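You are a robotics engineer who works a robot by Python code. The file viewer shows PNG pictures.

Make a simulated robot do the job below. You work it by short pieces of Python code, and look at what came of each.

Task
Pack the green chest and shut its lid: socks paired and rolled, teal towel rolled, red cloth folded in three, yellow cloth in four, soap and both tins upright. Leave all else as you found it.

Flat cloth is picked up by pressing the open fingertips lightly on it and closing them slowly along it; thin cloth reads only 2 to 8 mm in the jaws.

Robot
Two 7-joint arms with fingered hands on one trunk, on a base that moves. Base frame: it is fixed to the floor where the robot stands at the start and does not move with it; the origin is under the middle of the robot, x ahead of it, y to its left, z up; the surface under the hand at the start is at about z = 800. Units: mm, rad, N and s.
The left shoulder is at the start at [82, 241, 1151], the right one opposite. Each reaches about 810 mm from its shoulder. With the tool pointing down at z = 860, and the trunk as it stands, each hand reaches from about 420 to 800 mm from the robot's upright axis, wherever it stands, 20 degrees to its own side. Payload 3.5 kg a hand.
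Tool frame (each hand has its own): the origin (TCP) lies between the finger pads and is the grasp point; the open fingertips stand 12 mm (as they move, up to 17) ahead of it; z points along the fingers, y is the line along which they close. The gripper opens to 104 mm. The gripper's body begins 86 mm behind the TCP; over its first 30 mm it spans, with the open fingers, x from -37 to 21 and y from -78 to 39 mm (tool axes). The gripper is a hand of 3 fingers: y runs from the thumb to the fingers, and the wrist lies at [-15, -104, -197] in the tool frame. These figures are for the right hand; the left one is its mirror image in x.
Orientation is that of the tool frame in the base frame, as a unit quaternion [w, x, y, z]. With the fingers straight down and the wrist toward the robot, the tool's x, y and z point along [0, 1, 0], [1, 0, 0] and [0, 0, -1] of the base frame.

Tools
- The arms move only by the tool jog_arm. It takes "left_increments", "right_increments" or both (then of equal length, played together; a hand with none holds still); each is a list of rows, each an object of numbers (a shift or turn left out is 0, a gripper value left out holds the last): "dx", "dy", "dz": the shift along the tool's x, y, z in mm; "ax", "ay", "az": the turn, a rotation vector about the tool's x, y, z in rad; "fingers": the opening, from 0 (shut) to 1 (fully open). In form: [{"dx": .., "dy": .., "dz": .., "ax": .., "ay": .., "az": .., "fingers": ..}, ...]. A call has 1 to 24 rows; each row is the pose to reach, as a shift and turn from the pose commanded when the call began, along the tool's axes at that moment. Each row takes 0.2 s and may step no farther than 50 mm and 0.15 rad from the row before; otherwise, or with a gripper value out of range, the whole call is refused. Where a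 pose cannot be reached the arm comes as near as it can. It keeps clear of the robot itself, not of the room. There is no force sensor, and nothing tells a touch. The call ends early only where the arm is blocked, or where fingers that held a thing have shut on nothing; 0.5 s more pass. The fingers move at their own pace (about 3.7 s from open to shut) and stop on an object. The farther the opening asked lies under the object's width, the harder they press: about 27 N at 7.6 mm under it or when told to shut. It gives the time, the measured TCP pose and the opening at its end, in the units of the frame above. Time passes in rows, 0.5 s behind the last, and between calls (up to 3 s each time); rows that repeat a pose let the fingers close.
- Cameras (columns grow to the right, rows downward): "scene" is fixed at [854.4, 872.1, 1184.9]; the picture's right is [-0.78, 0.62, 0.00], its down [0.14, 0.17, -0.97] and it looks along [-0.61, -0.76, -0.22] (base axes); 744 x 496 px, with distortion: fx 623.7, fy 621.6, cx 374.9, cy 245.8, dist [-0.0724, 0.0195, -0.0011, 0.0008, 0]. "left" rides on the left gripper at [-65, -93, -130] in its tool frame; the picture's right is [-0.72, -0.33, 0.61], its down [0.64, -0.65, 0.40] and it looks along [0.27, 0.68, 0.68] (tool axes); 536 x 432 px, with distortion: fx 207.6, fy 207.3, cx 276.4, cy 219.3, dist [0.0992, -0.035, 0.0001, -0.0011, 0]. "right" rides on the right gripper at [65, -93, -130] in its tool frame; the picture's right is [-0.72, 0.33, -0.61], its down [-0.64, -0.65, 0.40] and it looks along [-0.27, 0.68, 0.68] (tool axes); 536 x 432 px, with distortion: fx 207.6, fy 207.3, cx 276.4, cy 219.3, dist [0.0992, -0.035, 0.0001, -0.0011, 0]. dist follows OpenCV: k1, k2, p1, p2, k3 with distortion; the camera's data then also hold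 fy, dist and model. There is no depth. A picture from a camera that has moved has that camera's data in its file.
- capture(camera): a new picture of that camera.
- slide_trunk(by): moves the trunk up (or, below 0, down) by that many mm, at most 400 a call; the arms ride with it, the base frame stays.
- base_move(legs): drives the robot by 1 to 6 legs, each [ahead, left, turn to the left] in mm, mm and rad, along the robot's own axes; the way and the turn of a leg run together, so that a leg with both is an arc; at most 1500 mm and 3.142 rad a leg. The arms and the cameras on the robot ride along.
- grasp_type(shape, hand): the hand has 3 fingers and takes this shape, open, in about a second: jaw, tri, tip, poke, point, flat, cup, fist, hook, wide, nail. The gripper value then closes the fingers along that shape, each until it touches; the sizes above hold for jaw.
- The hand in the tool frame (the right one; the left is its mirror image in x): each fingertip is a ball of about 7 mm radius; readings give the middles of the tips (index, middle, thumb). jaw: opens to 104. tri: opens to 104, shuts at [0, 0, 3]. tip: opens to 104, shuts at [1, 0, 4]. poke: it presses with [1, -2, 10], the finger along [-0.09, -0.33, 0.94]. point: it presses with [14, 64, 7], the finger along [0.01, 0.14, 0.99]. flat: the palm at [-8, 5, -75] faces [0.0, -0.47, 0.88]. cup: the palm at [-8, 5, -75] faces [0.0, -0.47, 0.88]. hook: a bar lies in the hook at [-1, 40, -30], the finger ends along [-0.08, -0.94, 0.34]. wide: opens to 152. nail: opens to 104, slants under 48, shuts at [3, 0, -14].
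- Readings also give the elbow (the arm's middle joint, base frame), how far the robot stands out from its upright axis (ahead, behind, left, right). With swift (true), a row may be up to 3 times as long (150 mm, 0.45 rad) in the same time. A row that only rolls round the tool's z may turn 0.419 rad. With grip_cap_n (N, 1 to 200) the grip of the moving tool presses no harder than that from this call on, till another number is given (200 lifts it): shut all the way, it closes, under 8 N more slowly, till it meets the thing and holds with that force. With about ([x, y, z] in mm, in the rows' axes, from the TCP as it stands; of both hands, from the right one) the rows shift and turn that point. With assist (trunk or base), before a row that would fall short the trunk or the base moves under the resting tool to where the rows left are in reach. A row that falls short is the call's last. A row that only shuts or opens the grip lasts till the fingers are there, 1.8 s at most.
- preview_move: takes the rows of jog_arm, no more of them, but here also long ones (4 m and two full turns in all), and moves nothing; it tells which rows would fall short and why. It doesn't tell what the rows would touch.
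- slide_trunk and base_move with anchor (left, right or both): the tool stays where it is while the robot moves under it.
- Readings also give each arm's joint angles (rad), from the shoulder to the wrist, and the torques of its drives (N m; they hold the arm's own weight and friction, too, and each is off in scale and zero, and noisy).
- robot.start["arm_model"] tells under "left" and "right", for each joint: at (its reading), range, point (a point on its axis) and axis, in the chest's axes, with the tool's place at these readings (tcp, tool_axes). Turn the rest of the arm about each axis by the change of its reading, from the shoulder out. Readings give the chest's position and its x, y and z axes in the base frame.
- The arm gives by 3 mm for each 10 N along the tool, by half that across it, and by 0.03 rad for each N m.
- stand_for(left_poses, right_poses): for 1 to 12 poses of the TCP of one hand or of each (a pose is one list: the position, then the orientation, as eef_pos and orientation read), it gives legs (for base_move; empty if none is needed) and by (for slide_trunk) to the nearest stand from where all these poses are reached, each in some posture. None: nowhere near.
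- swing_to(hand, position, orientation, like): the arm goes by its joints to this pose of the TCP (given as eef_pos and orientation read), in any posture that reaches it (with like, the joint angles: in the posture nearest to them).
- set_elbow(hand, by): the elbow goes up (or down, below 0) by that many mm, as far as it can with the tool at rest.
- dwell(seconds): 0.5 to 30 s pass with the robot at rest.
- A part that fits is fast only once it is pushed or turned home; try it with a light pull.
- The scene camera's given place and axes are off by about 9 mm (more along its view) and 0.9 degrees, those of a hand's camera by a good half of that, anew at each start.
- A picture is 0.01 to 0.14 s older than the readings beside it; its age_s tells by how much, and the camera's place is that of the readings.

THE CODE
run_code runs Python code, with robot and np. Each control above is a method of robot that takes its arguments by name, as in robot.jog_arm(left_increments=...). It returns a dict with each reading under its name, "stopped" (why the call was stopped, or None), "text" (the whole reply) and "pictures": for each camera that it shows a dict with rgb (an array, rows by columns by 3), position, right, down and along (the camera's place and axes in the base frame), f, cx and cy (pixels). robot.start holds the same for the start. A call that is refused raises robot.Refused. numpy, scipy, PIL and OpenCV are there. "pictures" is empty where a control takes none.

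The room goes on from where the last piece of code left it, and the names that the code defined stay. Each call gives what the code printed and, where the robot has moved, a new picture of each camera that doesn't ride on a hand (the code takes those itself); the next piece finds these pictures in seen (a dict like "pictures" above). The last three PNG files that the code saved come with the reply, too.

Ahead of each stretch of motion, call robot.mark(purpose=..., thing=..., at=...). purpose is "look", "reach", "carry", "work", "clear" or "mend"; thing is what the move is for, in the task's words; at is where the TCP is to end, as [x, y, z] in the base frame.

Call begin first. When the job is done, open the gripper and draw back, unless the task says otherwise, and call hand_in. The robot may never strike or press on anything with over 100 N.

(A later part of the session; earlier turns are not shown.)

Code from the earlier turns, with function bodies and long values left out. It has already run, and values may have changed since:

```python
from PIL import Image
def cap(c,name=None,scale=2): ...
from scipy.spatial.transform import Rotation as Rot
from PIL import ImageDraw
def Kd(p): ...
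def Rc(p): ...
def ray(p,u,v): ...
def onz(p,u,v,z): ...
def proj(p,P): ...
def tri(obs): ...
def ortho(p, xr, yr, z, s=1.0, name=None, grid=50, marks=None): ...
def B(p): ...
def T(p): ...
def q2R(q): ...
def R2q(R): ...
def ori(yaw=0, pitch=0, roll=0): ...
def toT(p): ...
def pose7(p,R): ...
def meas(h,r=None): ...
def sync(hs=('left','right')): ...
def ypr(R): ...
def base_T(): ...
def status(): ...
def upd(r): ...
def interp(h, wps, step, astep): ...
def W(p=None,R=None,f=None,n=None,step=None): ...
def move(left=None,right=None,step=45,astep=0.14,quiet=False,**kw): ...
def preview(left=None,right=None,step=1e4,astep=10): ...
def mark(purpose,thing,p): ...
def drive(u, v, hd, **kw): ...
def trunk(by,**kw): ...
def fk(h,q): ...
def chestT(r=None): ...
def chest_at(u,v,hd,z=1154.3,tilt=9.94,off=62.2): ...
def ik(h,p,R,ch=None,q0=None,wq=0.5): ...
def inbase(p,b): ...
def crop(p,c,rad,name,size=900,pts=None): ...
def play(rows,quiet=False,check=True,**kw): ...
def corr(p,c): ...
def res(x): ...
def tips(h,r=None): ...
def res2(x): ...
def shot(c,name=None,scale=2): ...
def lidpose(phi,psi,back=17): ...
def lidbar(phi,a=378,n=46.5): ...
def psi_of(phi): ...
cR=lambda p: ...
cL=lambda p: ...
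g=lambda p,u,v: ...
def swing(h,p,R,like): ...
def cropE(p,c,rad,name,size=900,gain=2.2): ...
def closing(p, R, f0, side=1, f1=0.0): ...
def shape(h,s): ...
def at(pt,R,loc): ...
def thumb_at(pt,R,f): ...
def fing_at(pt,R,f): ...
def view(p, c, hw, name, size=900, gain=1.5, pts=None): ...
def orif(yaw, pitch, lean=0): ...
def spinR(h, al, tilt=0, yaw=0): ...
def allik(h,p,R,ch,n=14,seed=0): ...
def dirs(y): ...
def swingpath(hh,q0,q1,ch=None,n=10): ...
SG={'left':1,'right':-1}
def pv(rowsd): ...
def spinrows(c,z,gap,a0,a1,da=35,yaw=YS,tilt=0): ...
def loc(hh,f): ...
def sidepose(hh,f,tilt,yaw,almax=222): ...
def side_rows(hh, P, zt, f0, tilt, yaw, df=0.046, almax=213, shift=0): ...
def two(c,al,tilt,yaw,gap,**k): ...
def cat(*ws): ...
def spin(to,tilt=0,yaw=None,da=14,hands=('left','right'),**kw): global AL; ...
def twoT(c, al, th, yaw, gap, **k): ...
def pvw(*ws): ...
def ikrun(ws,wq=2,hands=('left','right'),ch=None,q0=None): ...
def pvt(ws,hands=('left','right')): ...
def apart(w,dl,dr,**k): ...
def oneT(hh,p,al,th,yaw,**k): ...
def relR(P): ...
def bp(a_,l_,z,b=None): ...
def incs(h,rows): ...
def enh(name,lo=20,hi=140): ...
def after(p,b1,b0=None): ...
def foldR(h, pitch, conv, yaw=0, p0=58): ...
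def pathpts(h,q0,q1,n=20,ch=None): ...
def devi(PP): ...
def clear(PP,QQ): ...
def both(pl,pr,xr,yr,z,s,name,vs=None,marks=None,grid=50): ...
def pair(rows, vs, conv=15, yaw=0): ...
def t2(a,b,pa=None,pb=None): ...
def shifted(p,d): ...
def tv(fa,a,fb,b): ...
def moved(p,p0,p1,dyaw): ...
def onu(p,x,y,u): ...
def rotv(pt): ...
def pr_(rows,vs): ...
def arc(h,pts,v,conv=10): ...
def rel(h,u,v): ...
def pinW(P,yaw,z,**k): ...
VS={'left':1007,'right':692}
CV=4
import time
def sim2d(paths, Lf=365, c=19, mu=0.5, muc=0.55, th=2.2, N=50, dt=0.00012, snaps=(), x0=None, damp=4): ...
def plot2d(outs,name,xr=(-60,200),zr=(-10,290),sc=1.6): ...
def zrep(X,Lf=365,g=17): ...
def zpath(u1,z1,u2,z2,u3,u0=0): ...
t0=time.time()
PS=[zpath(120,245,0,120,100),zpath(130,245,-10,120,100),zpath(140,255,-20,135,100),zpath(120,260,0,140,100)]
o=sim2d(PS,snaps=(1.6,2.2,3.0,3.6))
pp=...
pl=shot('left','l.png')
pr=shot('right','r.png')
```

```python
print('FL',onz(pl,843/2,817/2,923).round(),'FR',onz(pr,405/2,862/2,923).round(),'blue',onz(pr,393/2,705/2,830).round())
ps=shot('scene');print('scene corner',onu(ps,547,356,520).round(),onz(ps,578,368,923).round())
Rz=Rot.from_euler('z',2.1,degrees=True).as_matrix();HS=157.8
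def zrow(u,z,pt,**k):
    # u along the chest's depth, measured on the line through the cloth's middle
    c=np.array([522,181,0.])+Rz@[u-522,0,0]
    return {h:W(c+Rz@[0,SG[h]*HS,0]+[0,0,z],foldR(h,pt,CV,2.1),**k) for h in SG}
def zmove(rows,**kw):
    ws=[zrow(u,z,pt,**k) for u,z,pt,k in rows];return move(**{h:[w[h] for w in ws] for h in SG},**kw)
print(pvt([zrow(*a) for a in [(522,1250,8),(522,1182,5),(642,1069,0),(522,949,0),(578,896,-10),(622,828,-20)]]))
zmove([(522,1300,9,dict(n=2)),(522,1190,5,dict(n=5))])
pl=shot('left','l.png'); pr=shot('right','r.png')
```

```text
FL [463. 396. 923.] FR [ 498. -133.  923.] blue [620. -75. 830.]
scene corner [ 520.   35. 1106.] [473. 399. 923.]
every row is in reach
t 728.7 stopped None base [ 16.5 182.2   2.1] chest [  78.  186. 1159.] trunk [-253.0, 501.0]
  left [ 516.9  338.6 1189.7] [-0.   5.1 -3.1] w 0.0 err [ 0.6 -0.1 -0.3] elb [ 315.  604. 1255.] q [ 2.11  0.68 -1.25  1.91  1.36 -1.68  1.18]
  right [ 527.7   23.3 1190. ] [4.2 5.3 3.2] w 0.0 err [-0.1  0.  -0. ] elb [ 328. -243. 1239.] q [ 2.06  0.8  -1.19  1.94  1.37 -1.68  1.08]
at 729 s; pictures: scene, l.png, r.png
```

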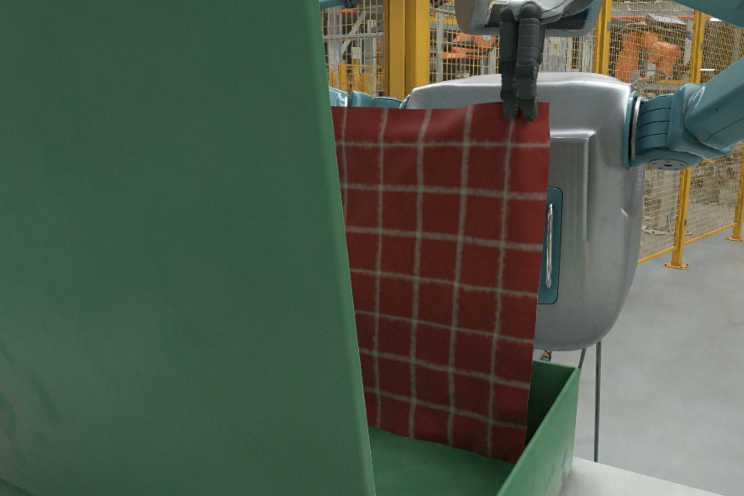

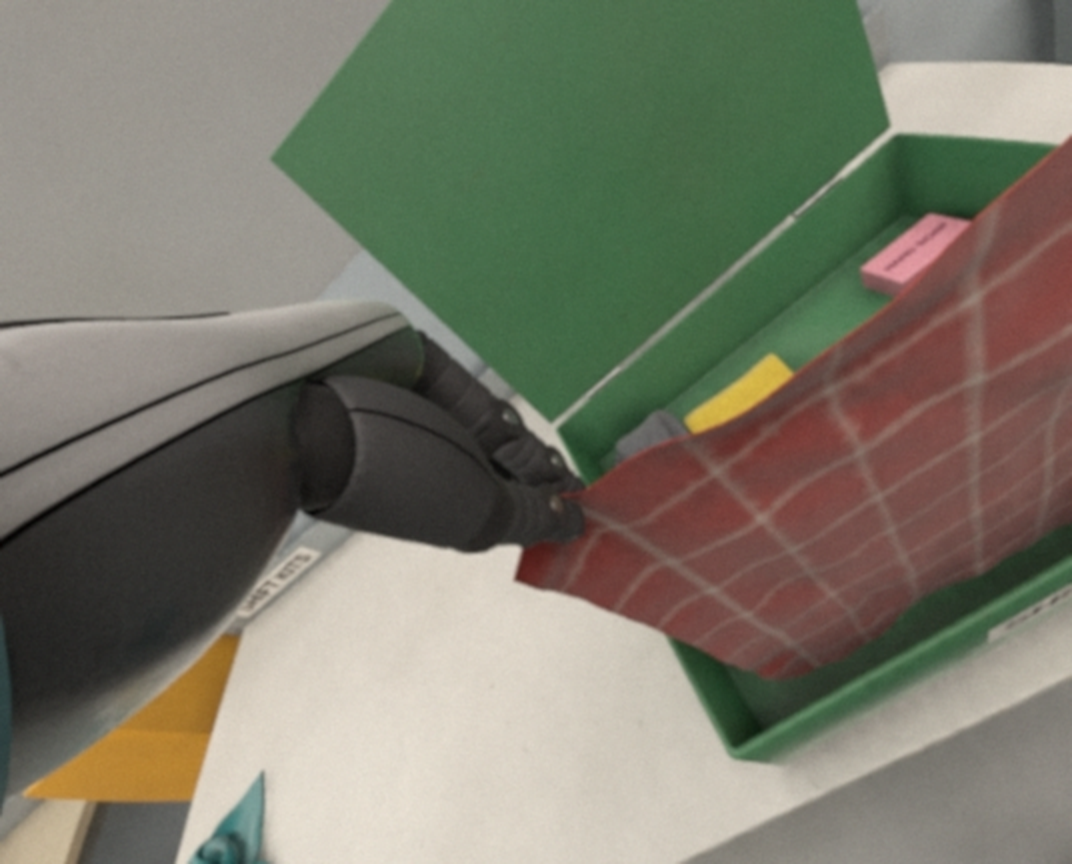

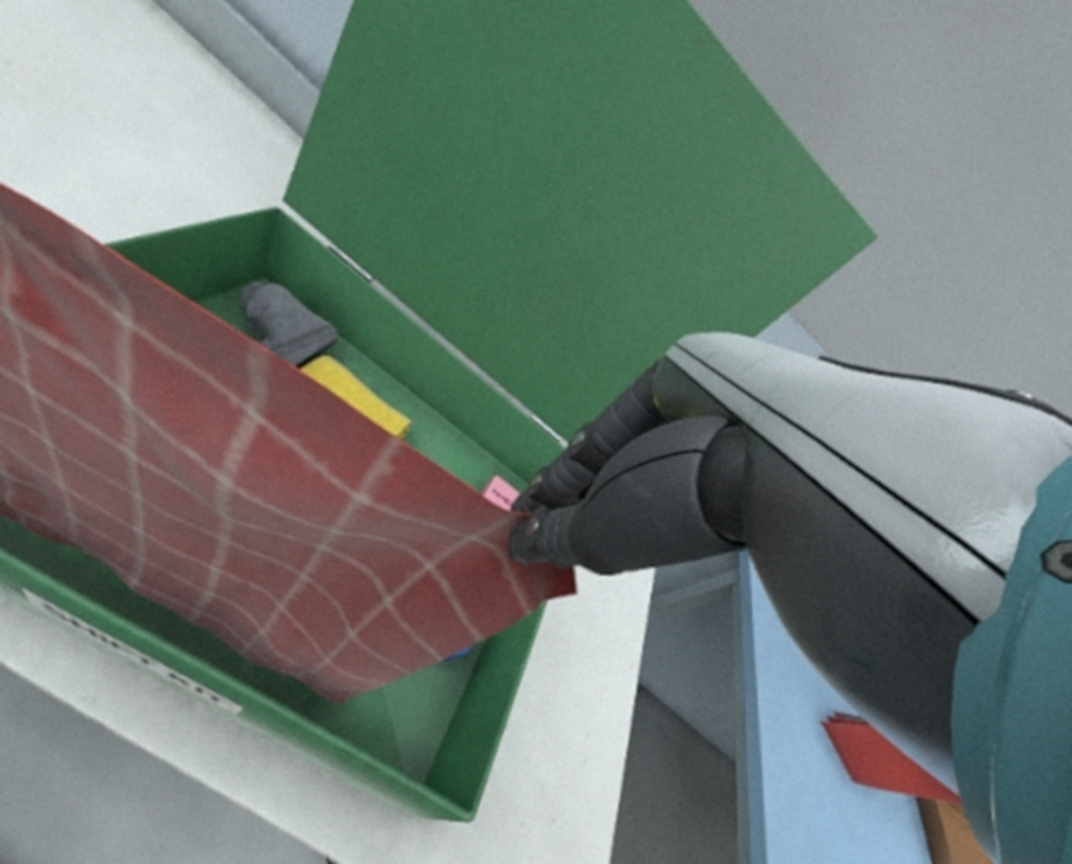

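```python
ps=shot('scene')
for px in ((490,458),(450,447),(412,437),(378,428),(549,103),(512,102),(425,110)): print(px,onu(ps,px[0]*2,px[1]*2,519).round())
print(t2((980,572),(138,585)))
print(np.round(ps['position']))
both(pl,pr,(440,640),(-60,420),815,1.7,'a.png')
```

```text
(490, 458) [519. 324. 818.]
(450, 447) [519. 277. 817.]
(412, 437) [519. 229. 815.]
(378, 428) [519. 182. 814.]
(549, 103) [ 519.  366. 1193.]
(512, 102) [ 519.  330. 1194.]
(425, 110) [ 519.  238. 1186.]
(array([510., 177., 841.]), [array([0.2, 0.2]), array([ 0.2, -0.2])])
[1098.  534. 1187.]
at 730 s; pictures: a.png
```

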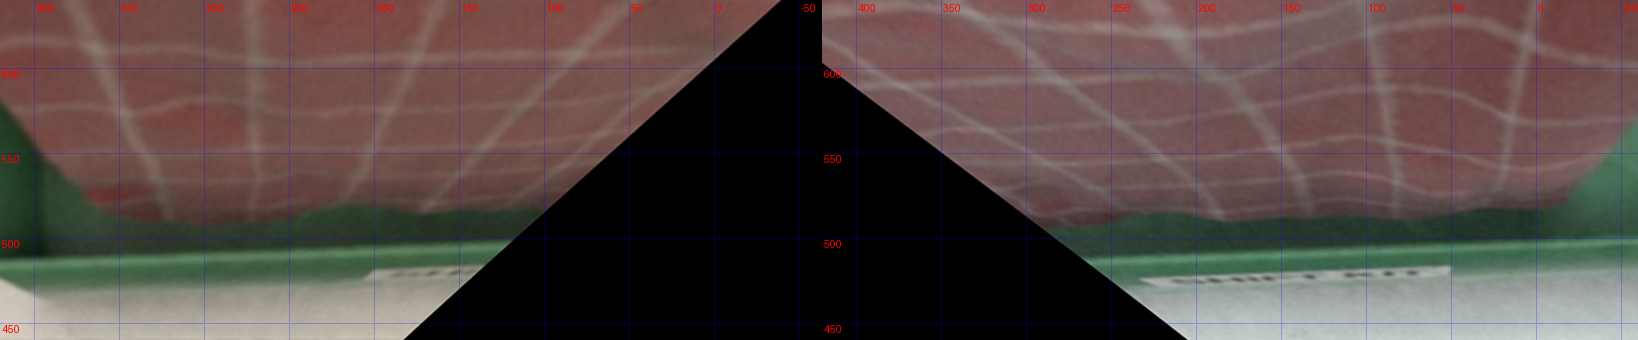

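```python
mark('work','red cloth',[642,185,1070])
zmove([(524,1180,5,dict(n=1)),(546,1160,4,dict(n=2)),(640,1070,0,dict(n=6))])
pl=shot('left'); pr=shot('right');ps=shot('scene')
both(pl,pr,(440,720),(-60,420),808,1.7,'a.png')
Image.fromarray(ps['rgb'][330:496,350:600]).resize((1000,664),Image.LANCZOS).save('b.png')
```

```text
t 732.3 stopped None base [ 16.5 182.2   2.1] chest [  78.  186. 1159.] trunk [-253.0, 501.0]
  left [ 634.8  343.3 1069.6] [-0.2  0.1 -3.1] w 0.0 err [ 0.7  0.2 -0.4] elb [ 353.  572. 1191.] q [ 1.85  0.56 -1.37  1.53  1.16 -1.4   0.95]
  right [ 645.6   28.  1070.2] [4.2 0.3 3.2] w 0.0 err [-0.1  0.3  0.2] elb [ 366. -207. 1184.] q [ 1.83  0.66 -1.33  1.56  1.18 -1.4   0.87]
at 732 s; pictures: scene, a.png, b.png
```

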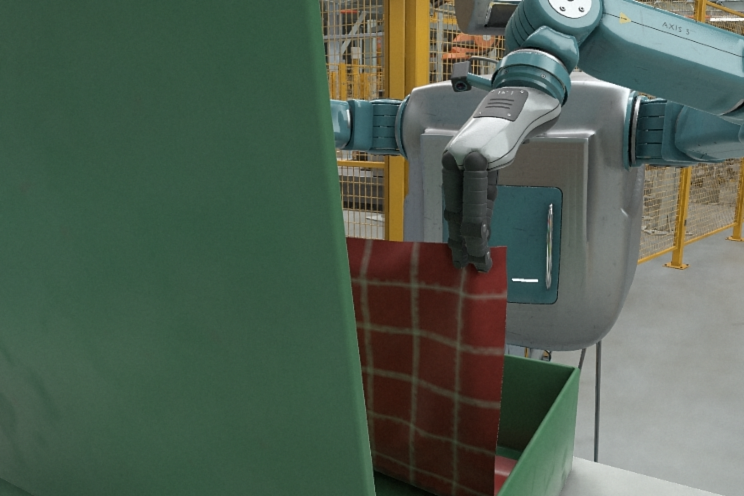

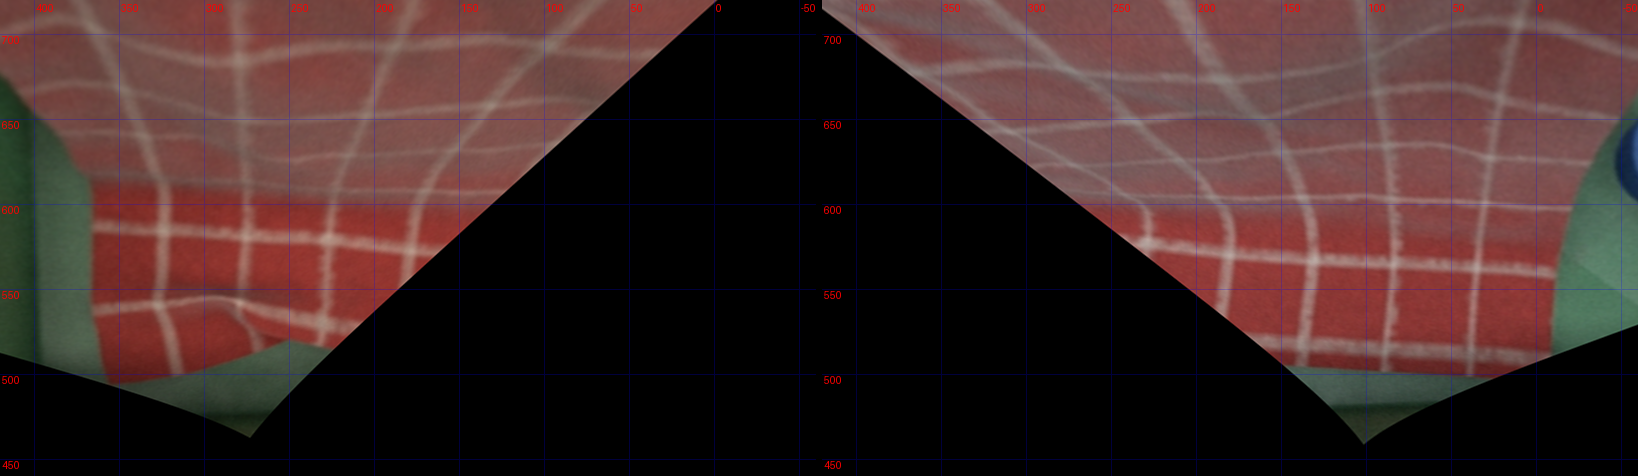

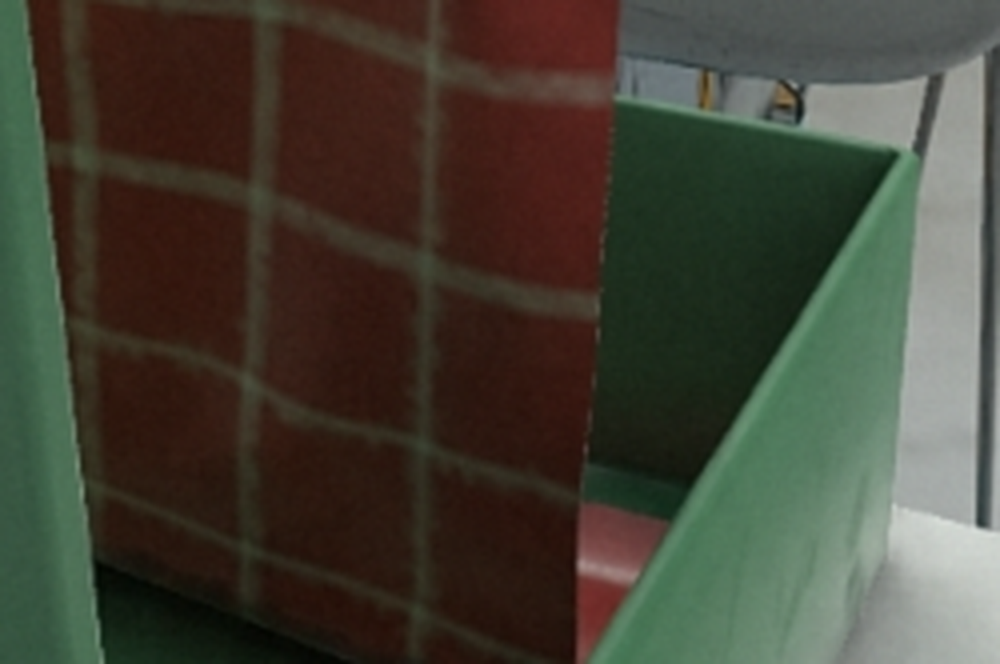

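```python
mark('mend','red cloth',[600,183,1130])
zmove([(545,1165,4,dict(n=4)),(502,1190,5,dict(n=3)),(502,1190,5,dict(n=2))])
pl=shot('left'); pr=shot('right');ps=shot('scene')
both(pl,pr,(440,720),(-60,420),815,1.7,'b.png')
zmove([(508,1179,5,dict(n=2)),(548,1171,4,dict(n=4)),(575,1158,3,dict(n=3)),(605,1130,2,dict(n=3))])
pl=shot('left'); pr=shot('right');ps=shot('scene')
both(pl,pr,(440,720),(-60,420),808,1.7,'a.png')
```

```text
t 734.7 stopped None base [ 16.5 182.2   2.1] chest [  77.  186. 1162.] trunk [-253.0, 501.0]
  left [ 496.   338.1 1189.9] [-0.1  5.  -3.2] w 0.0 err [-0.2  0.1 -0.1] elb [ 312.  608. 1253.] q [ 2.09  0.7  -1.2   1.99  1.37 -1.73  1.22]
  right [ 507.7   22.8 1189.8] [4.2 5.1 3.5] w 0.0 err [-0.1  0.2 -0.2] elb [ 324. -247. 1238.] q [ 2.04  0.82 -1.14  2.01  1.38 -1.72  1.13]
t 738.4 stopped None base [ 16.5 182.2   2.1] chest [  78.  186. 1159.] trunk [-253.0, 501.0]
  left [ 598.6  341.8 1129.6] [-0.3  2.1 -3.3] w 0.0 err [-0.6  0.  -0.4] elb [ 340.  584. 1223.] q [ 1.97  0.6  -1.34  1.66  1.24 -1.51  1.01]
  right [ 610.9   26.8 1130.7] [4.3 2.2 3.3] w 0.0 err [0.2 0.5 0.7] elb [ 355. -217. 1208.] q [ 1.92  0.7  -1.26  1.67  1.23 -1.52  0.92]
at 739 s; pictures: scene, b.png, a.png
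```

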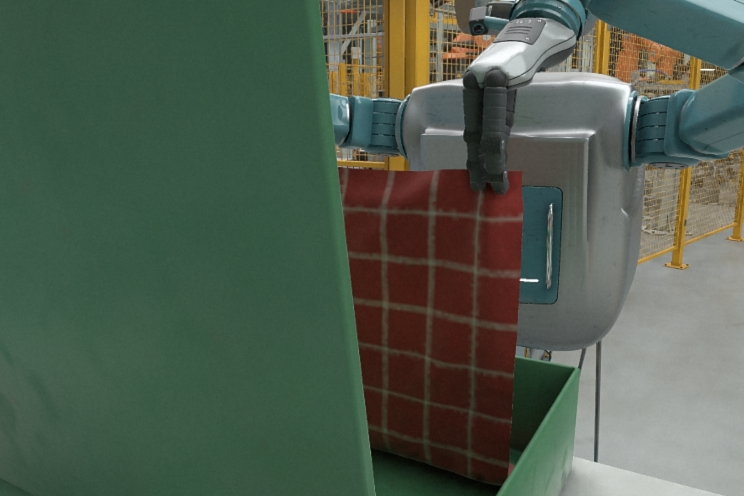

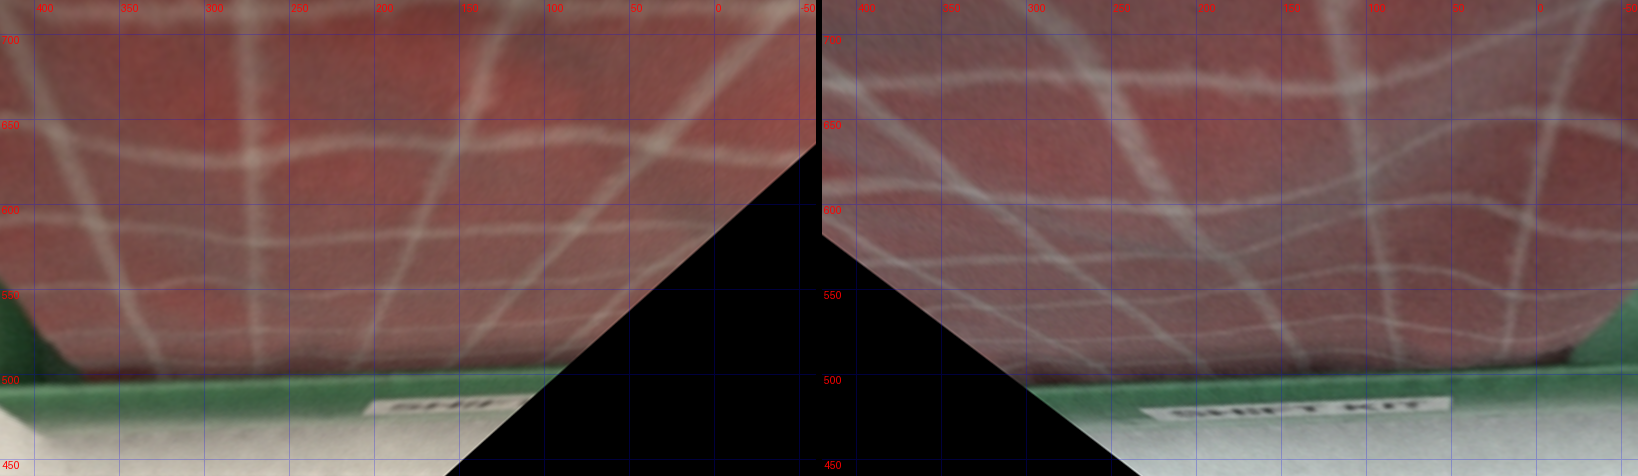

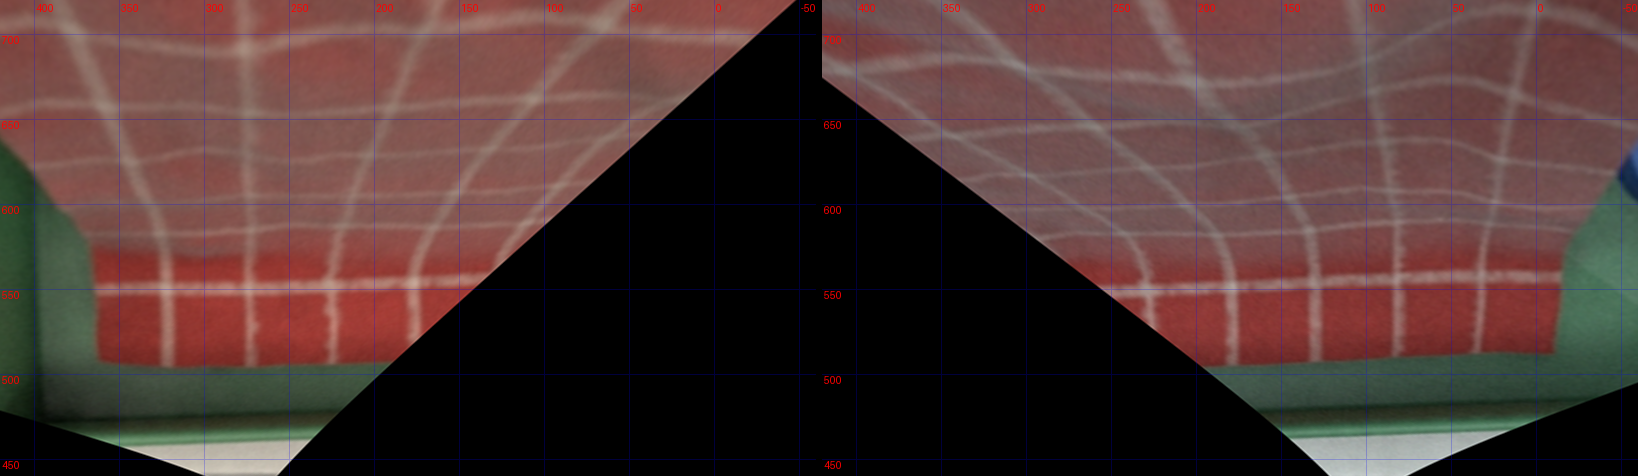

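```python
def zp2(u1,z1,u2,z2,u3):
    return np.array([[0,0,374,0],[.3,12,362,0],[.9,70,340,0],[1.3,99,320,0],[1.8,99,320,0],[2.6,u1,z1,0],[3.2,u1,z1,0],[4.6,u2,z2,0],[5.2,u2,z2,0],[5.8,(u2+u3)/2+5,z2/2+16,-10],[6.4,u3,20,-20],[6.8,u3,20,-20]],float)
PS=[zp2(125,260,0,140,104),zp2(125,260,5,138,104),zp2(130,255,0,135,104),zp2(125,262,-5,140,104)]
for mu in (.4,.7):
    o=sim2d(PS,Lf=367,mu=mu,snaps=(1.8,3.2,3.9,5.2,5.8));print(o[1.8][:,-1].real.round());zrep(o['end'],367,12)
plot2d(o,'a.png',zr=(-10,330))
```

```text
[9. 9. 9. 9.]
free edge 9  crease1 127 crease2 5 top edge 120 | layers bottom 125 mid 132 top 122
free edge 9  crease1 130 crease2 8 top edge 120 | layers bottom 125 mid 132 top 122
free edge 9  crease1 130 crease2 9 top edge 120 | layers bottom 125 mid 132 top 122
free edge 9  crease1 125 crease2 4 top edge 120 | layers bottom 117 mid 139 top 122
[2. 2. 2. 2.]
free edge 2  crease1 124 crease2 5 top edge 120 | layers bottom 125 mid 132 top 122
free edge 2  crease1 126 crease2 8 top edge 120 | layers bottom 132 mid 125 top 122
free edge 2  crease1 126 crease2 8 top edge 120 | layers bottom 132 mid 125 top 122
free edge 2  crease1 122 crease2 3 top edge 120 | layers bottom 125 mid 132 top 122
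at 739 s; pictures: a.png
```

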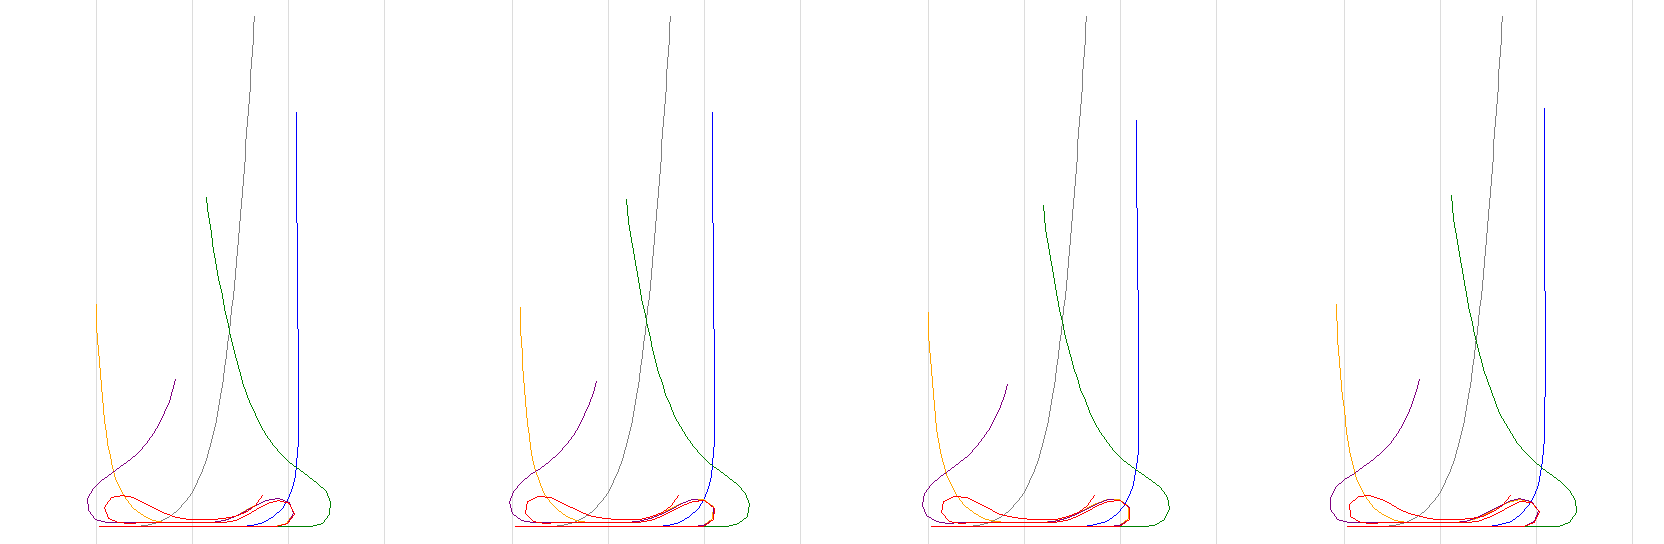

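```python
mark('work','red cloth',[505,180,949])
zmove([(628,1070,0,dict(n=4)),(505,949,0,dict(n=9))])
pl=shot('left'); pr=shot('right');ps=shot('scene')
both(pl,pr,(440,760),(-60,420),810,1.7,'a.png')
Image.fromarray(ps['rgb'][330:496,350:600]).resize((1000,664),Image.LANCZOS).save('b.png')
```

```text
t 741.7 stopped None base [ 16.6 182.2   2.1] chest [  78.  186. 1160.] trunk [-253.0, 501.0]
  left [499.4 338.5 948.6] [-0.2  0.2 -3.2] w 0.0 err [ 0.1  0.4 -0.4] elb [ 311.  632. 1134.] q [ 1.63  0.8  -1.5   2.21  0.88 -1.44  1.42]
  right [511.1  22.8 949.5] [4.2 0.5 3.3] w 0.0 err [0.3 0.1 0.5] elb [ 312. -274. 1128.] q [ 1.58  0.94 -1.43  2.24  0.89 -1.39  1.31]
at 742 s; pictures: scene, a.png, b.png
```

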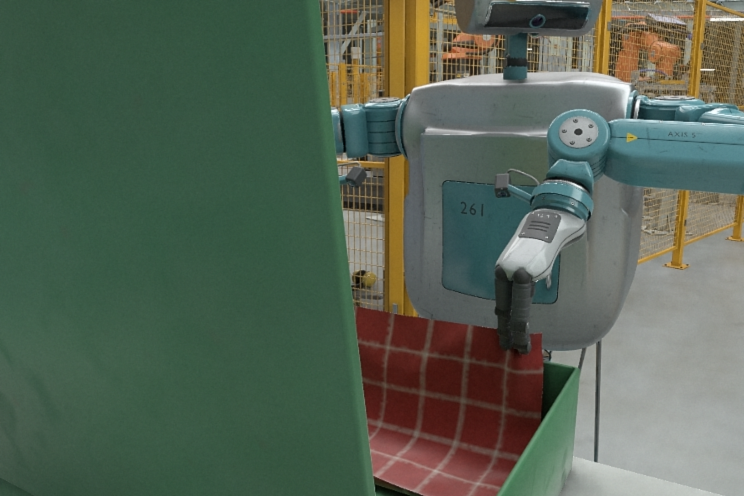

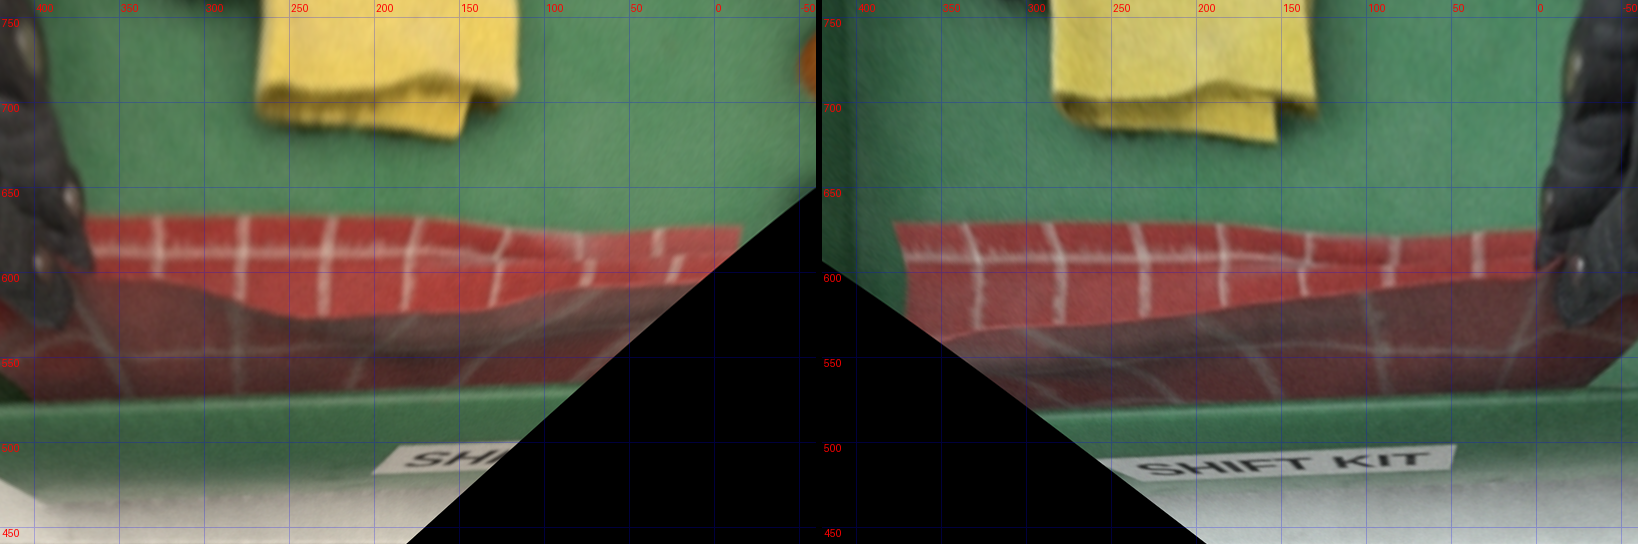

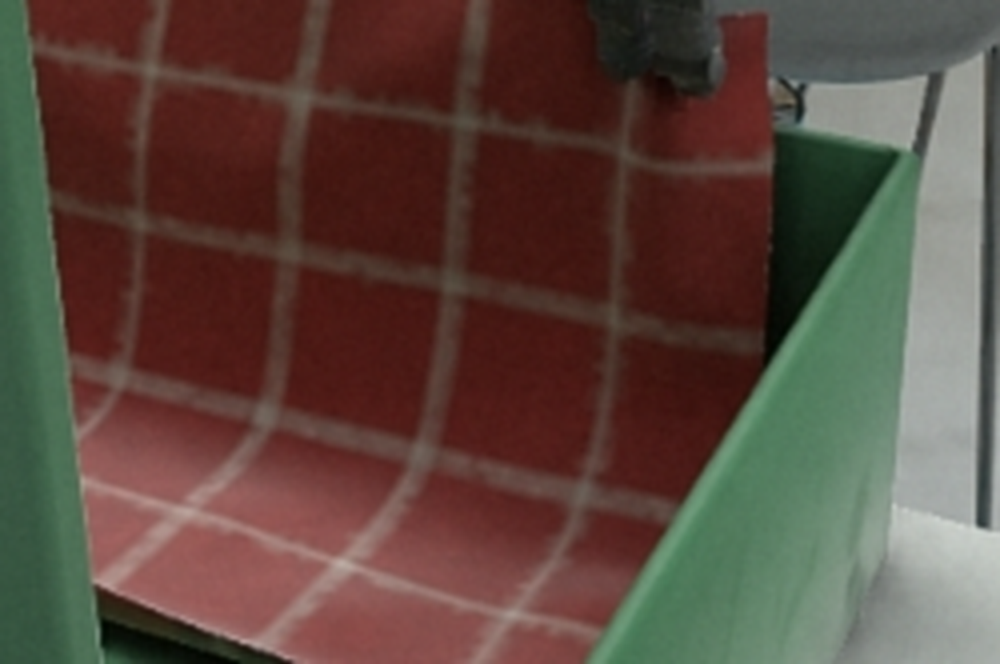

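```python
fa=view(pl,[605,130,815],120,'a.png',gain=1.5);fb=view(pr,[605,180,815],130,'b.png',gain=1.5)
Image.fromarray(np.clip(ps['rgb'][420:496,360:520]*2.,0,255).astype(np.uint8)).resize((1280,608),Image.LANCZOS).save('c.png')
```

```text
at 742 s; pictures: a.png, b.png, c.png
```

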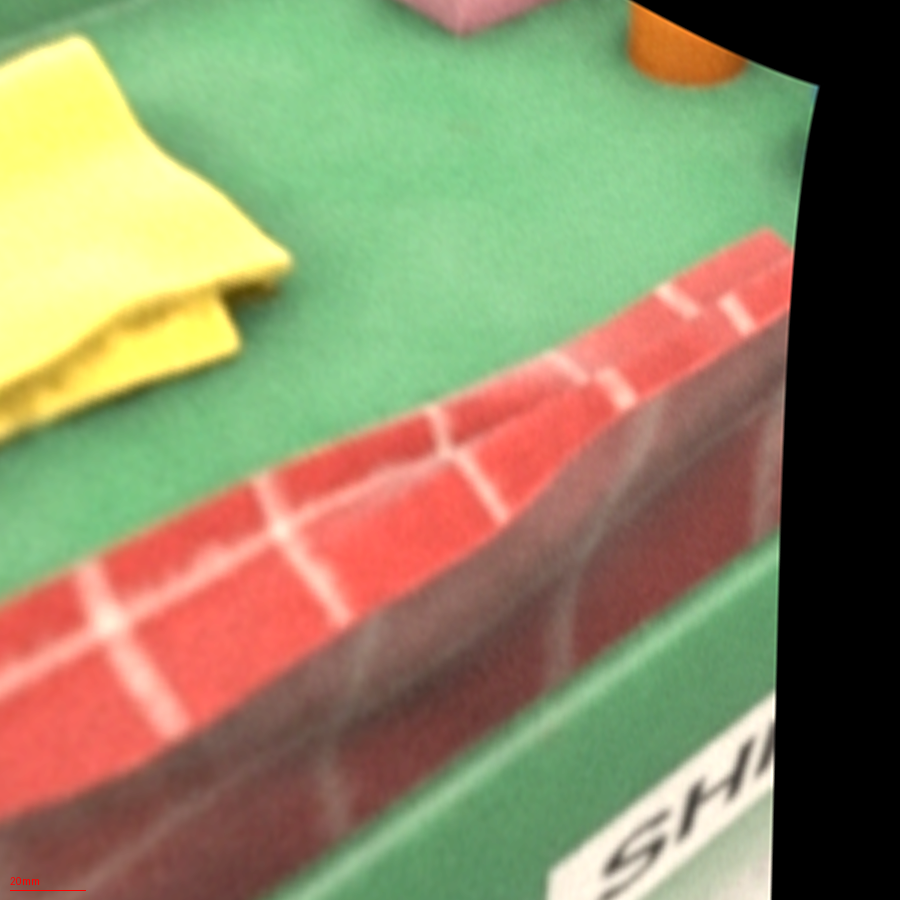

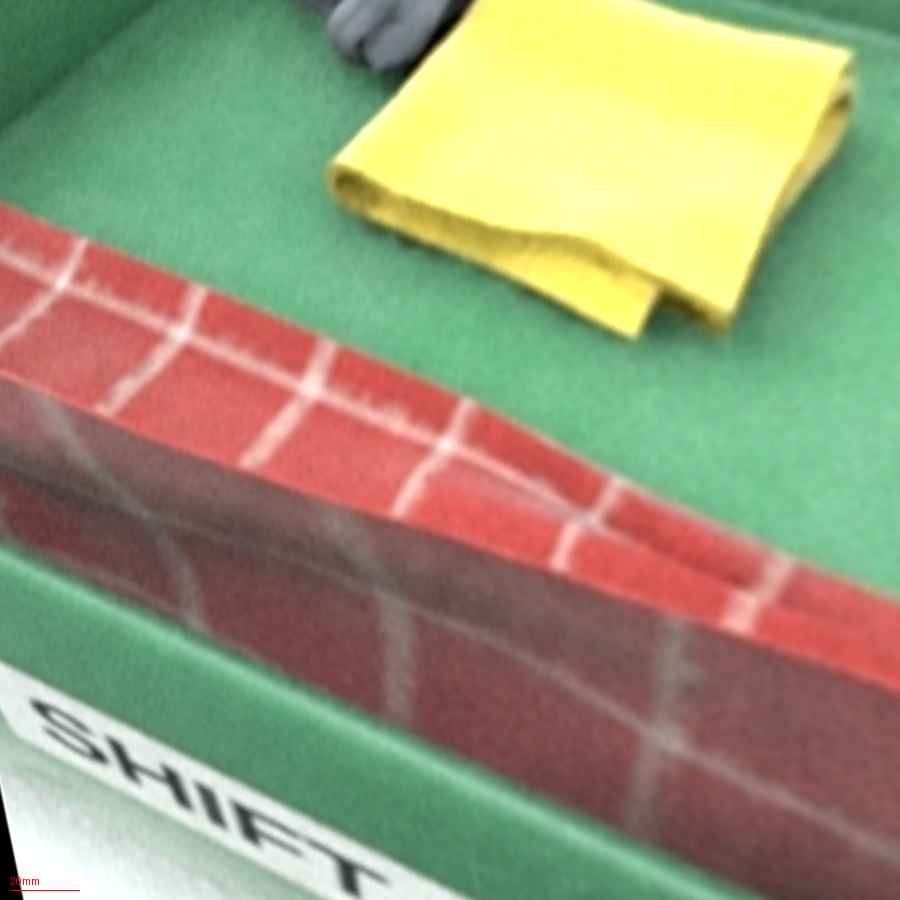

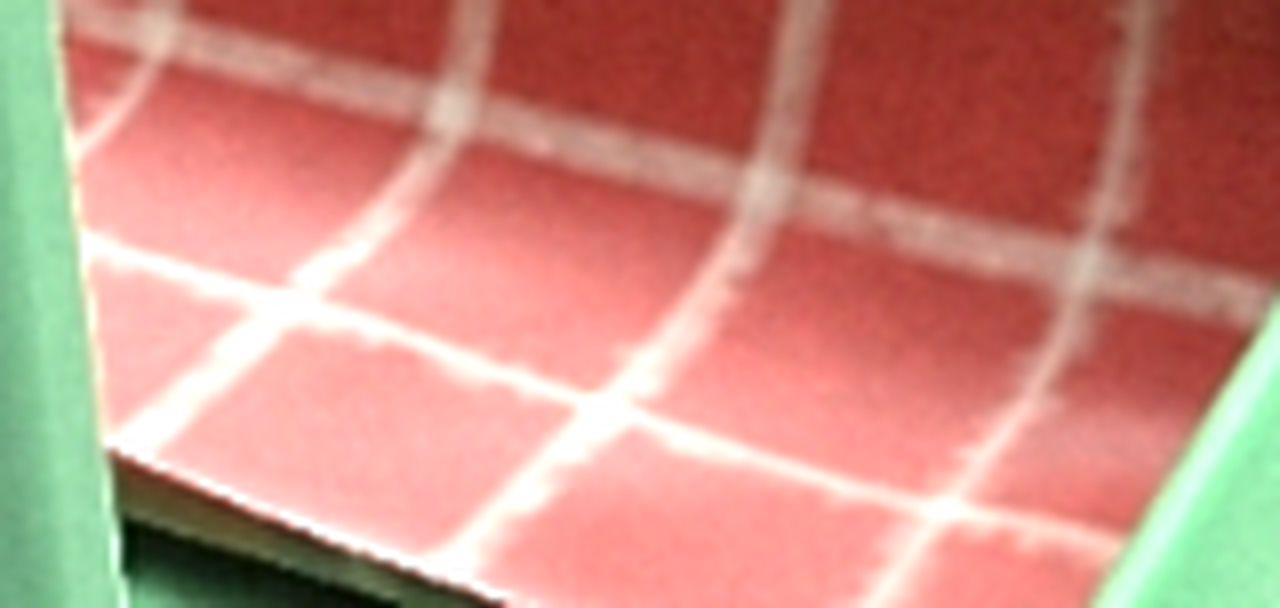

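```python
print(tv(fa,(105,622),fb,(315,385)),tv(fa,(280,528),fb,(448,443)),tv(fa,(450,455),fb,(595,518)))
print('far',tv(fa,(88,563),fb,(328,345)),tv(fa,(260,478),fb,(467,402)),tv(fa,(432,408),fb,(618,483)),tv(fa,(550,355),fb,(785,562)))
def onv(p,x,y,v):
    r=ray(p,x,y);o=np.array(p['position']);return (o+r*(v-o[1])/r[1]).round()
for nm,pts_,v in (('229',[(455,110),(297,302),(125,445)],229),('277',[(768,188),(605,410),(450,565)],277),('326',[(1087,265),(945,510)],326)):
    print(nm,[onv(ps,360+x/8,420+y/8,v) for x,y in pts_])
print([onv(ps,350+x/4,330+y/4,277) for x,y in ((478,0),(465,122),(453,287))])
```

```text
(array([610., 229., 813.]), [[0.4, 0.4], [0.4, -0.5]]) (array([607., 181., 816.]), [[0.4, 0.4], [0.4, -0.4]]) (array([602., 133., 818.]), [[-0.0, -0.0], [-0.0, 0.0]])
far (array([616., 227., 827.]), [[0.7, 0.7], [0.7, -0.8]]) (array([616., 180., 826.]), [[0.5, 0.4], [0.4, -0.5]]) (array([611., 131., 825.]), [[0.6, 0.4], [0.4, -0.5]]) (array([618.,  83., 813.]), [[0.8, 0.6], [0.5, -0.6]])
229 [array([508., 229., 814.]), array([554., 229., 807.]), array([600., 229., 809.])]
277 [array([503., 277., 813.]), array([555., 277., 806.]), array([599., 277., 808.])]
326 [array([505., 326., 817.]), array([555., 326., 807.])]
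[array([476., 277., 943.]), array([482., 277., 908.]), array([486., 277., 859.])]
at 742 s; pictures: none, as the robot has not moved
```

```python
mark('work','red cloth',[604,184,832])
zmove([(560,897,-10,dict(n=4)),(603,832,-20,dict(n=4))])
pl=shot('left'); pr=shot('right');ps=shot('scene')
both(pl,pr,(440,760),(-60,420),812,1.7,'a.png')
Image.fromarray(np.clip(ps['rgb'][400:496,360:540]*1.7,0,255).astype(np.uint8)).resize((1260,672),Image.LANCZOS).save('c.png')
```

```text
t 744.0 stopped None base [ 16.5 182.2   2.1] chest [  78.  186. 1159.] trunk [-253.0, 501.0]
  left [596.6 341.5 832. ] [ -0.3 -20.2  -4.3] w 0.0 err [-0.6 -0.1 -0. ] elb [ 358.  554. 1091.] q [ 1.5   0.49 -1.54  1.34  1.2  -1.2   0.89]
  right [609.2  26.8 831.9] [  4.6 -19.8   4.3] w 0.0 err [ 0.5  0.6 -0.1] elb [ 369. -187. 1087.] q [ 1.47  0.58 -1.49  1.36  1.2  -1.2   0.81]
at 744 s; pictures: scene, a.png, c.png
```

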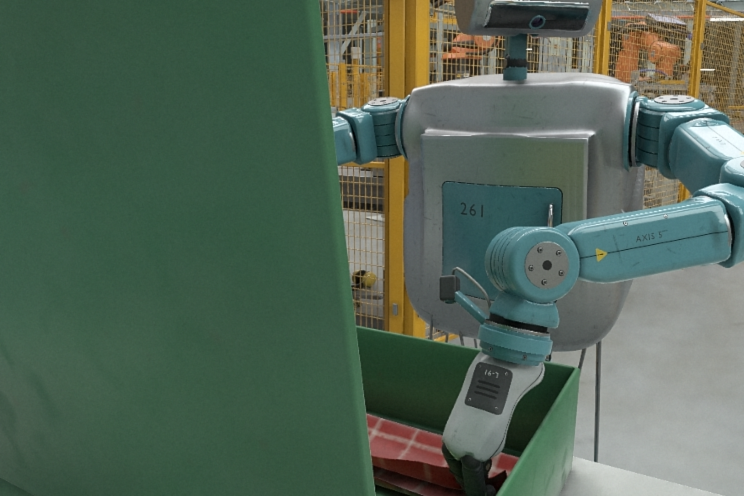

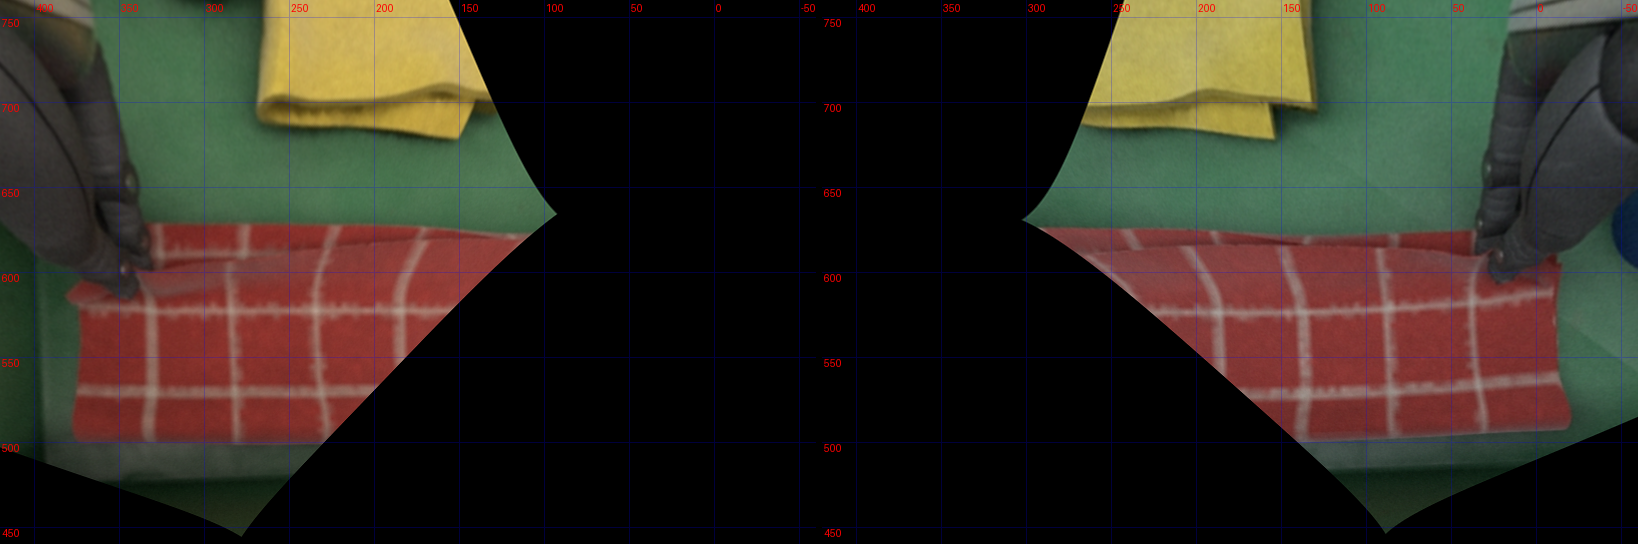

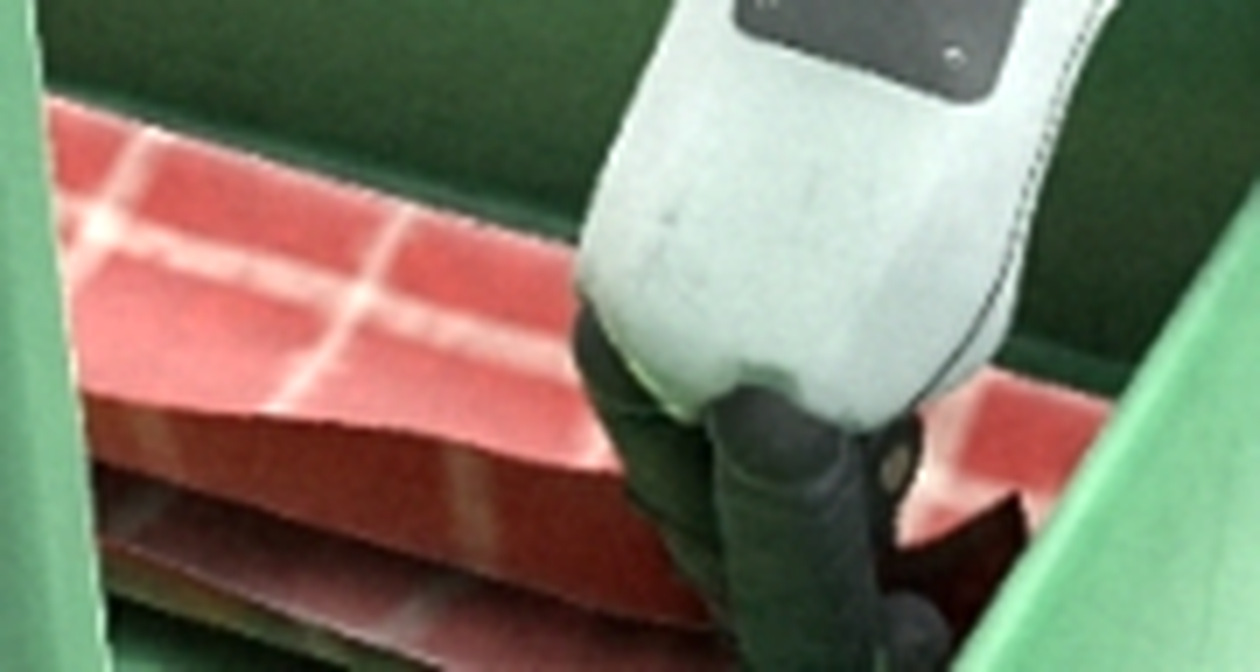

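```python
mark('clear','red cloth',[640,184,1000])
zmove([(607,834,-18,dict(f=.1,n=2)),(614,836,-13,dict(f=.22,n=2)),(624,840,-7,dict(f=.33,n=2)),(632,865,-4,dict(f=.36,n=2)),(625,1000,-8,dict(n=4))])
pl=shot('left','l.png'); pr=shot('right','r.png')
both(pl,pr,(440,920),(-140,420),812,1.5,'a.png')
```

```text
t 746.9 stopped None base [ 16.5 182.2   2.1] chest [  78.  186. 1159.] trunk [-253.0, 501.0]
  left [ 619.7  342.6 1000.1] [-0.  -7.7 -3.8] w 37.4 err [0.6 0.2 0.1] elb [ 354.  574. 1167.] q [ 1.77  0.56 -1.44  1.53  1.21 -1.36  0.96]
  right [ 630.9   27.3 1000. ] [ 4.3 -7.8  3.7] w 36.3 err [ 0.1  0.2 -0. ] elb [ 368. -207. 1159.] q [ 1.73  0.66 -1.39  1.55  1.22 -1.37  0.87]
at 747 s; pictures: scene, l.png, r.png, a.png
```

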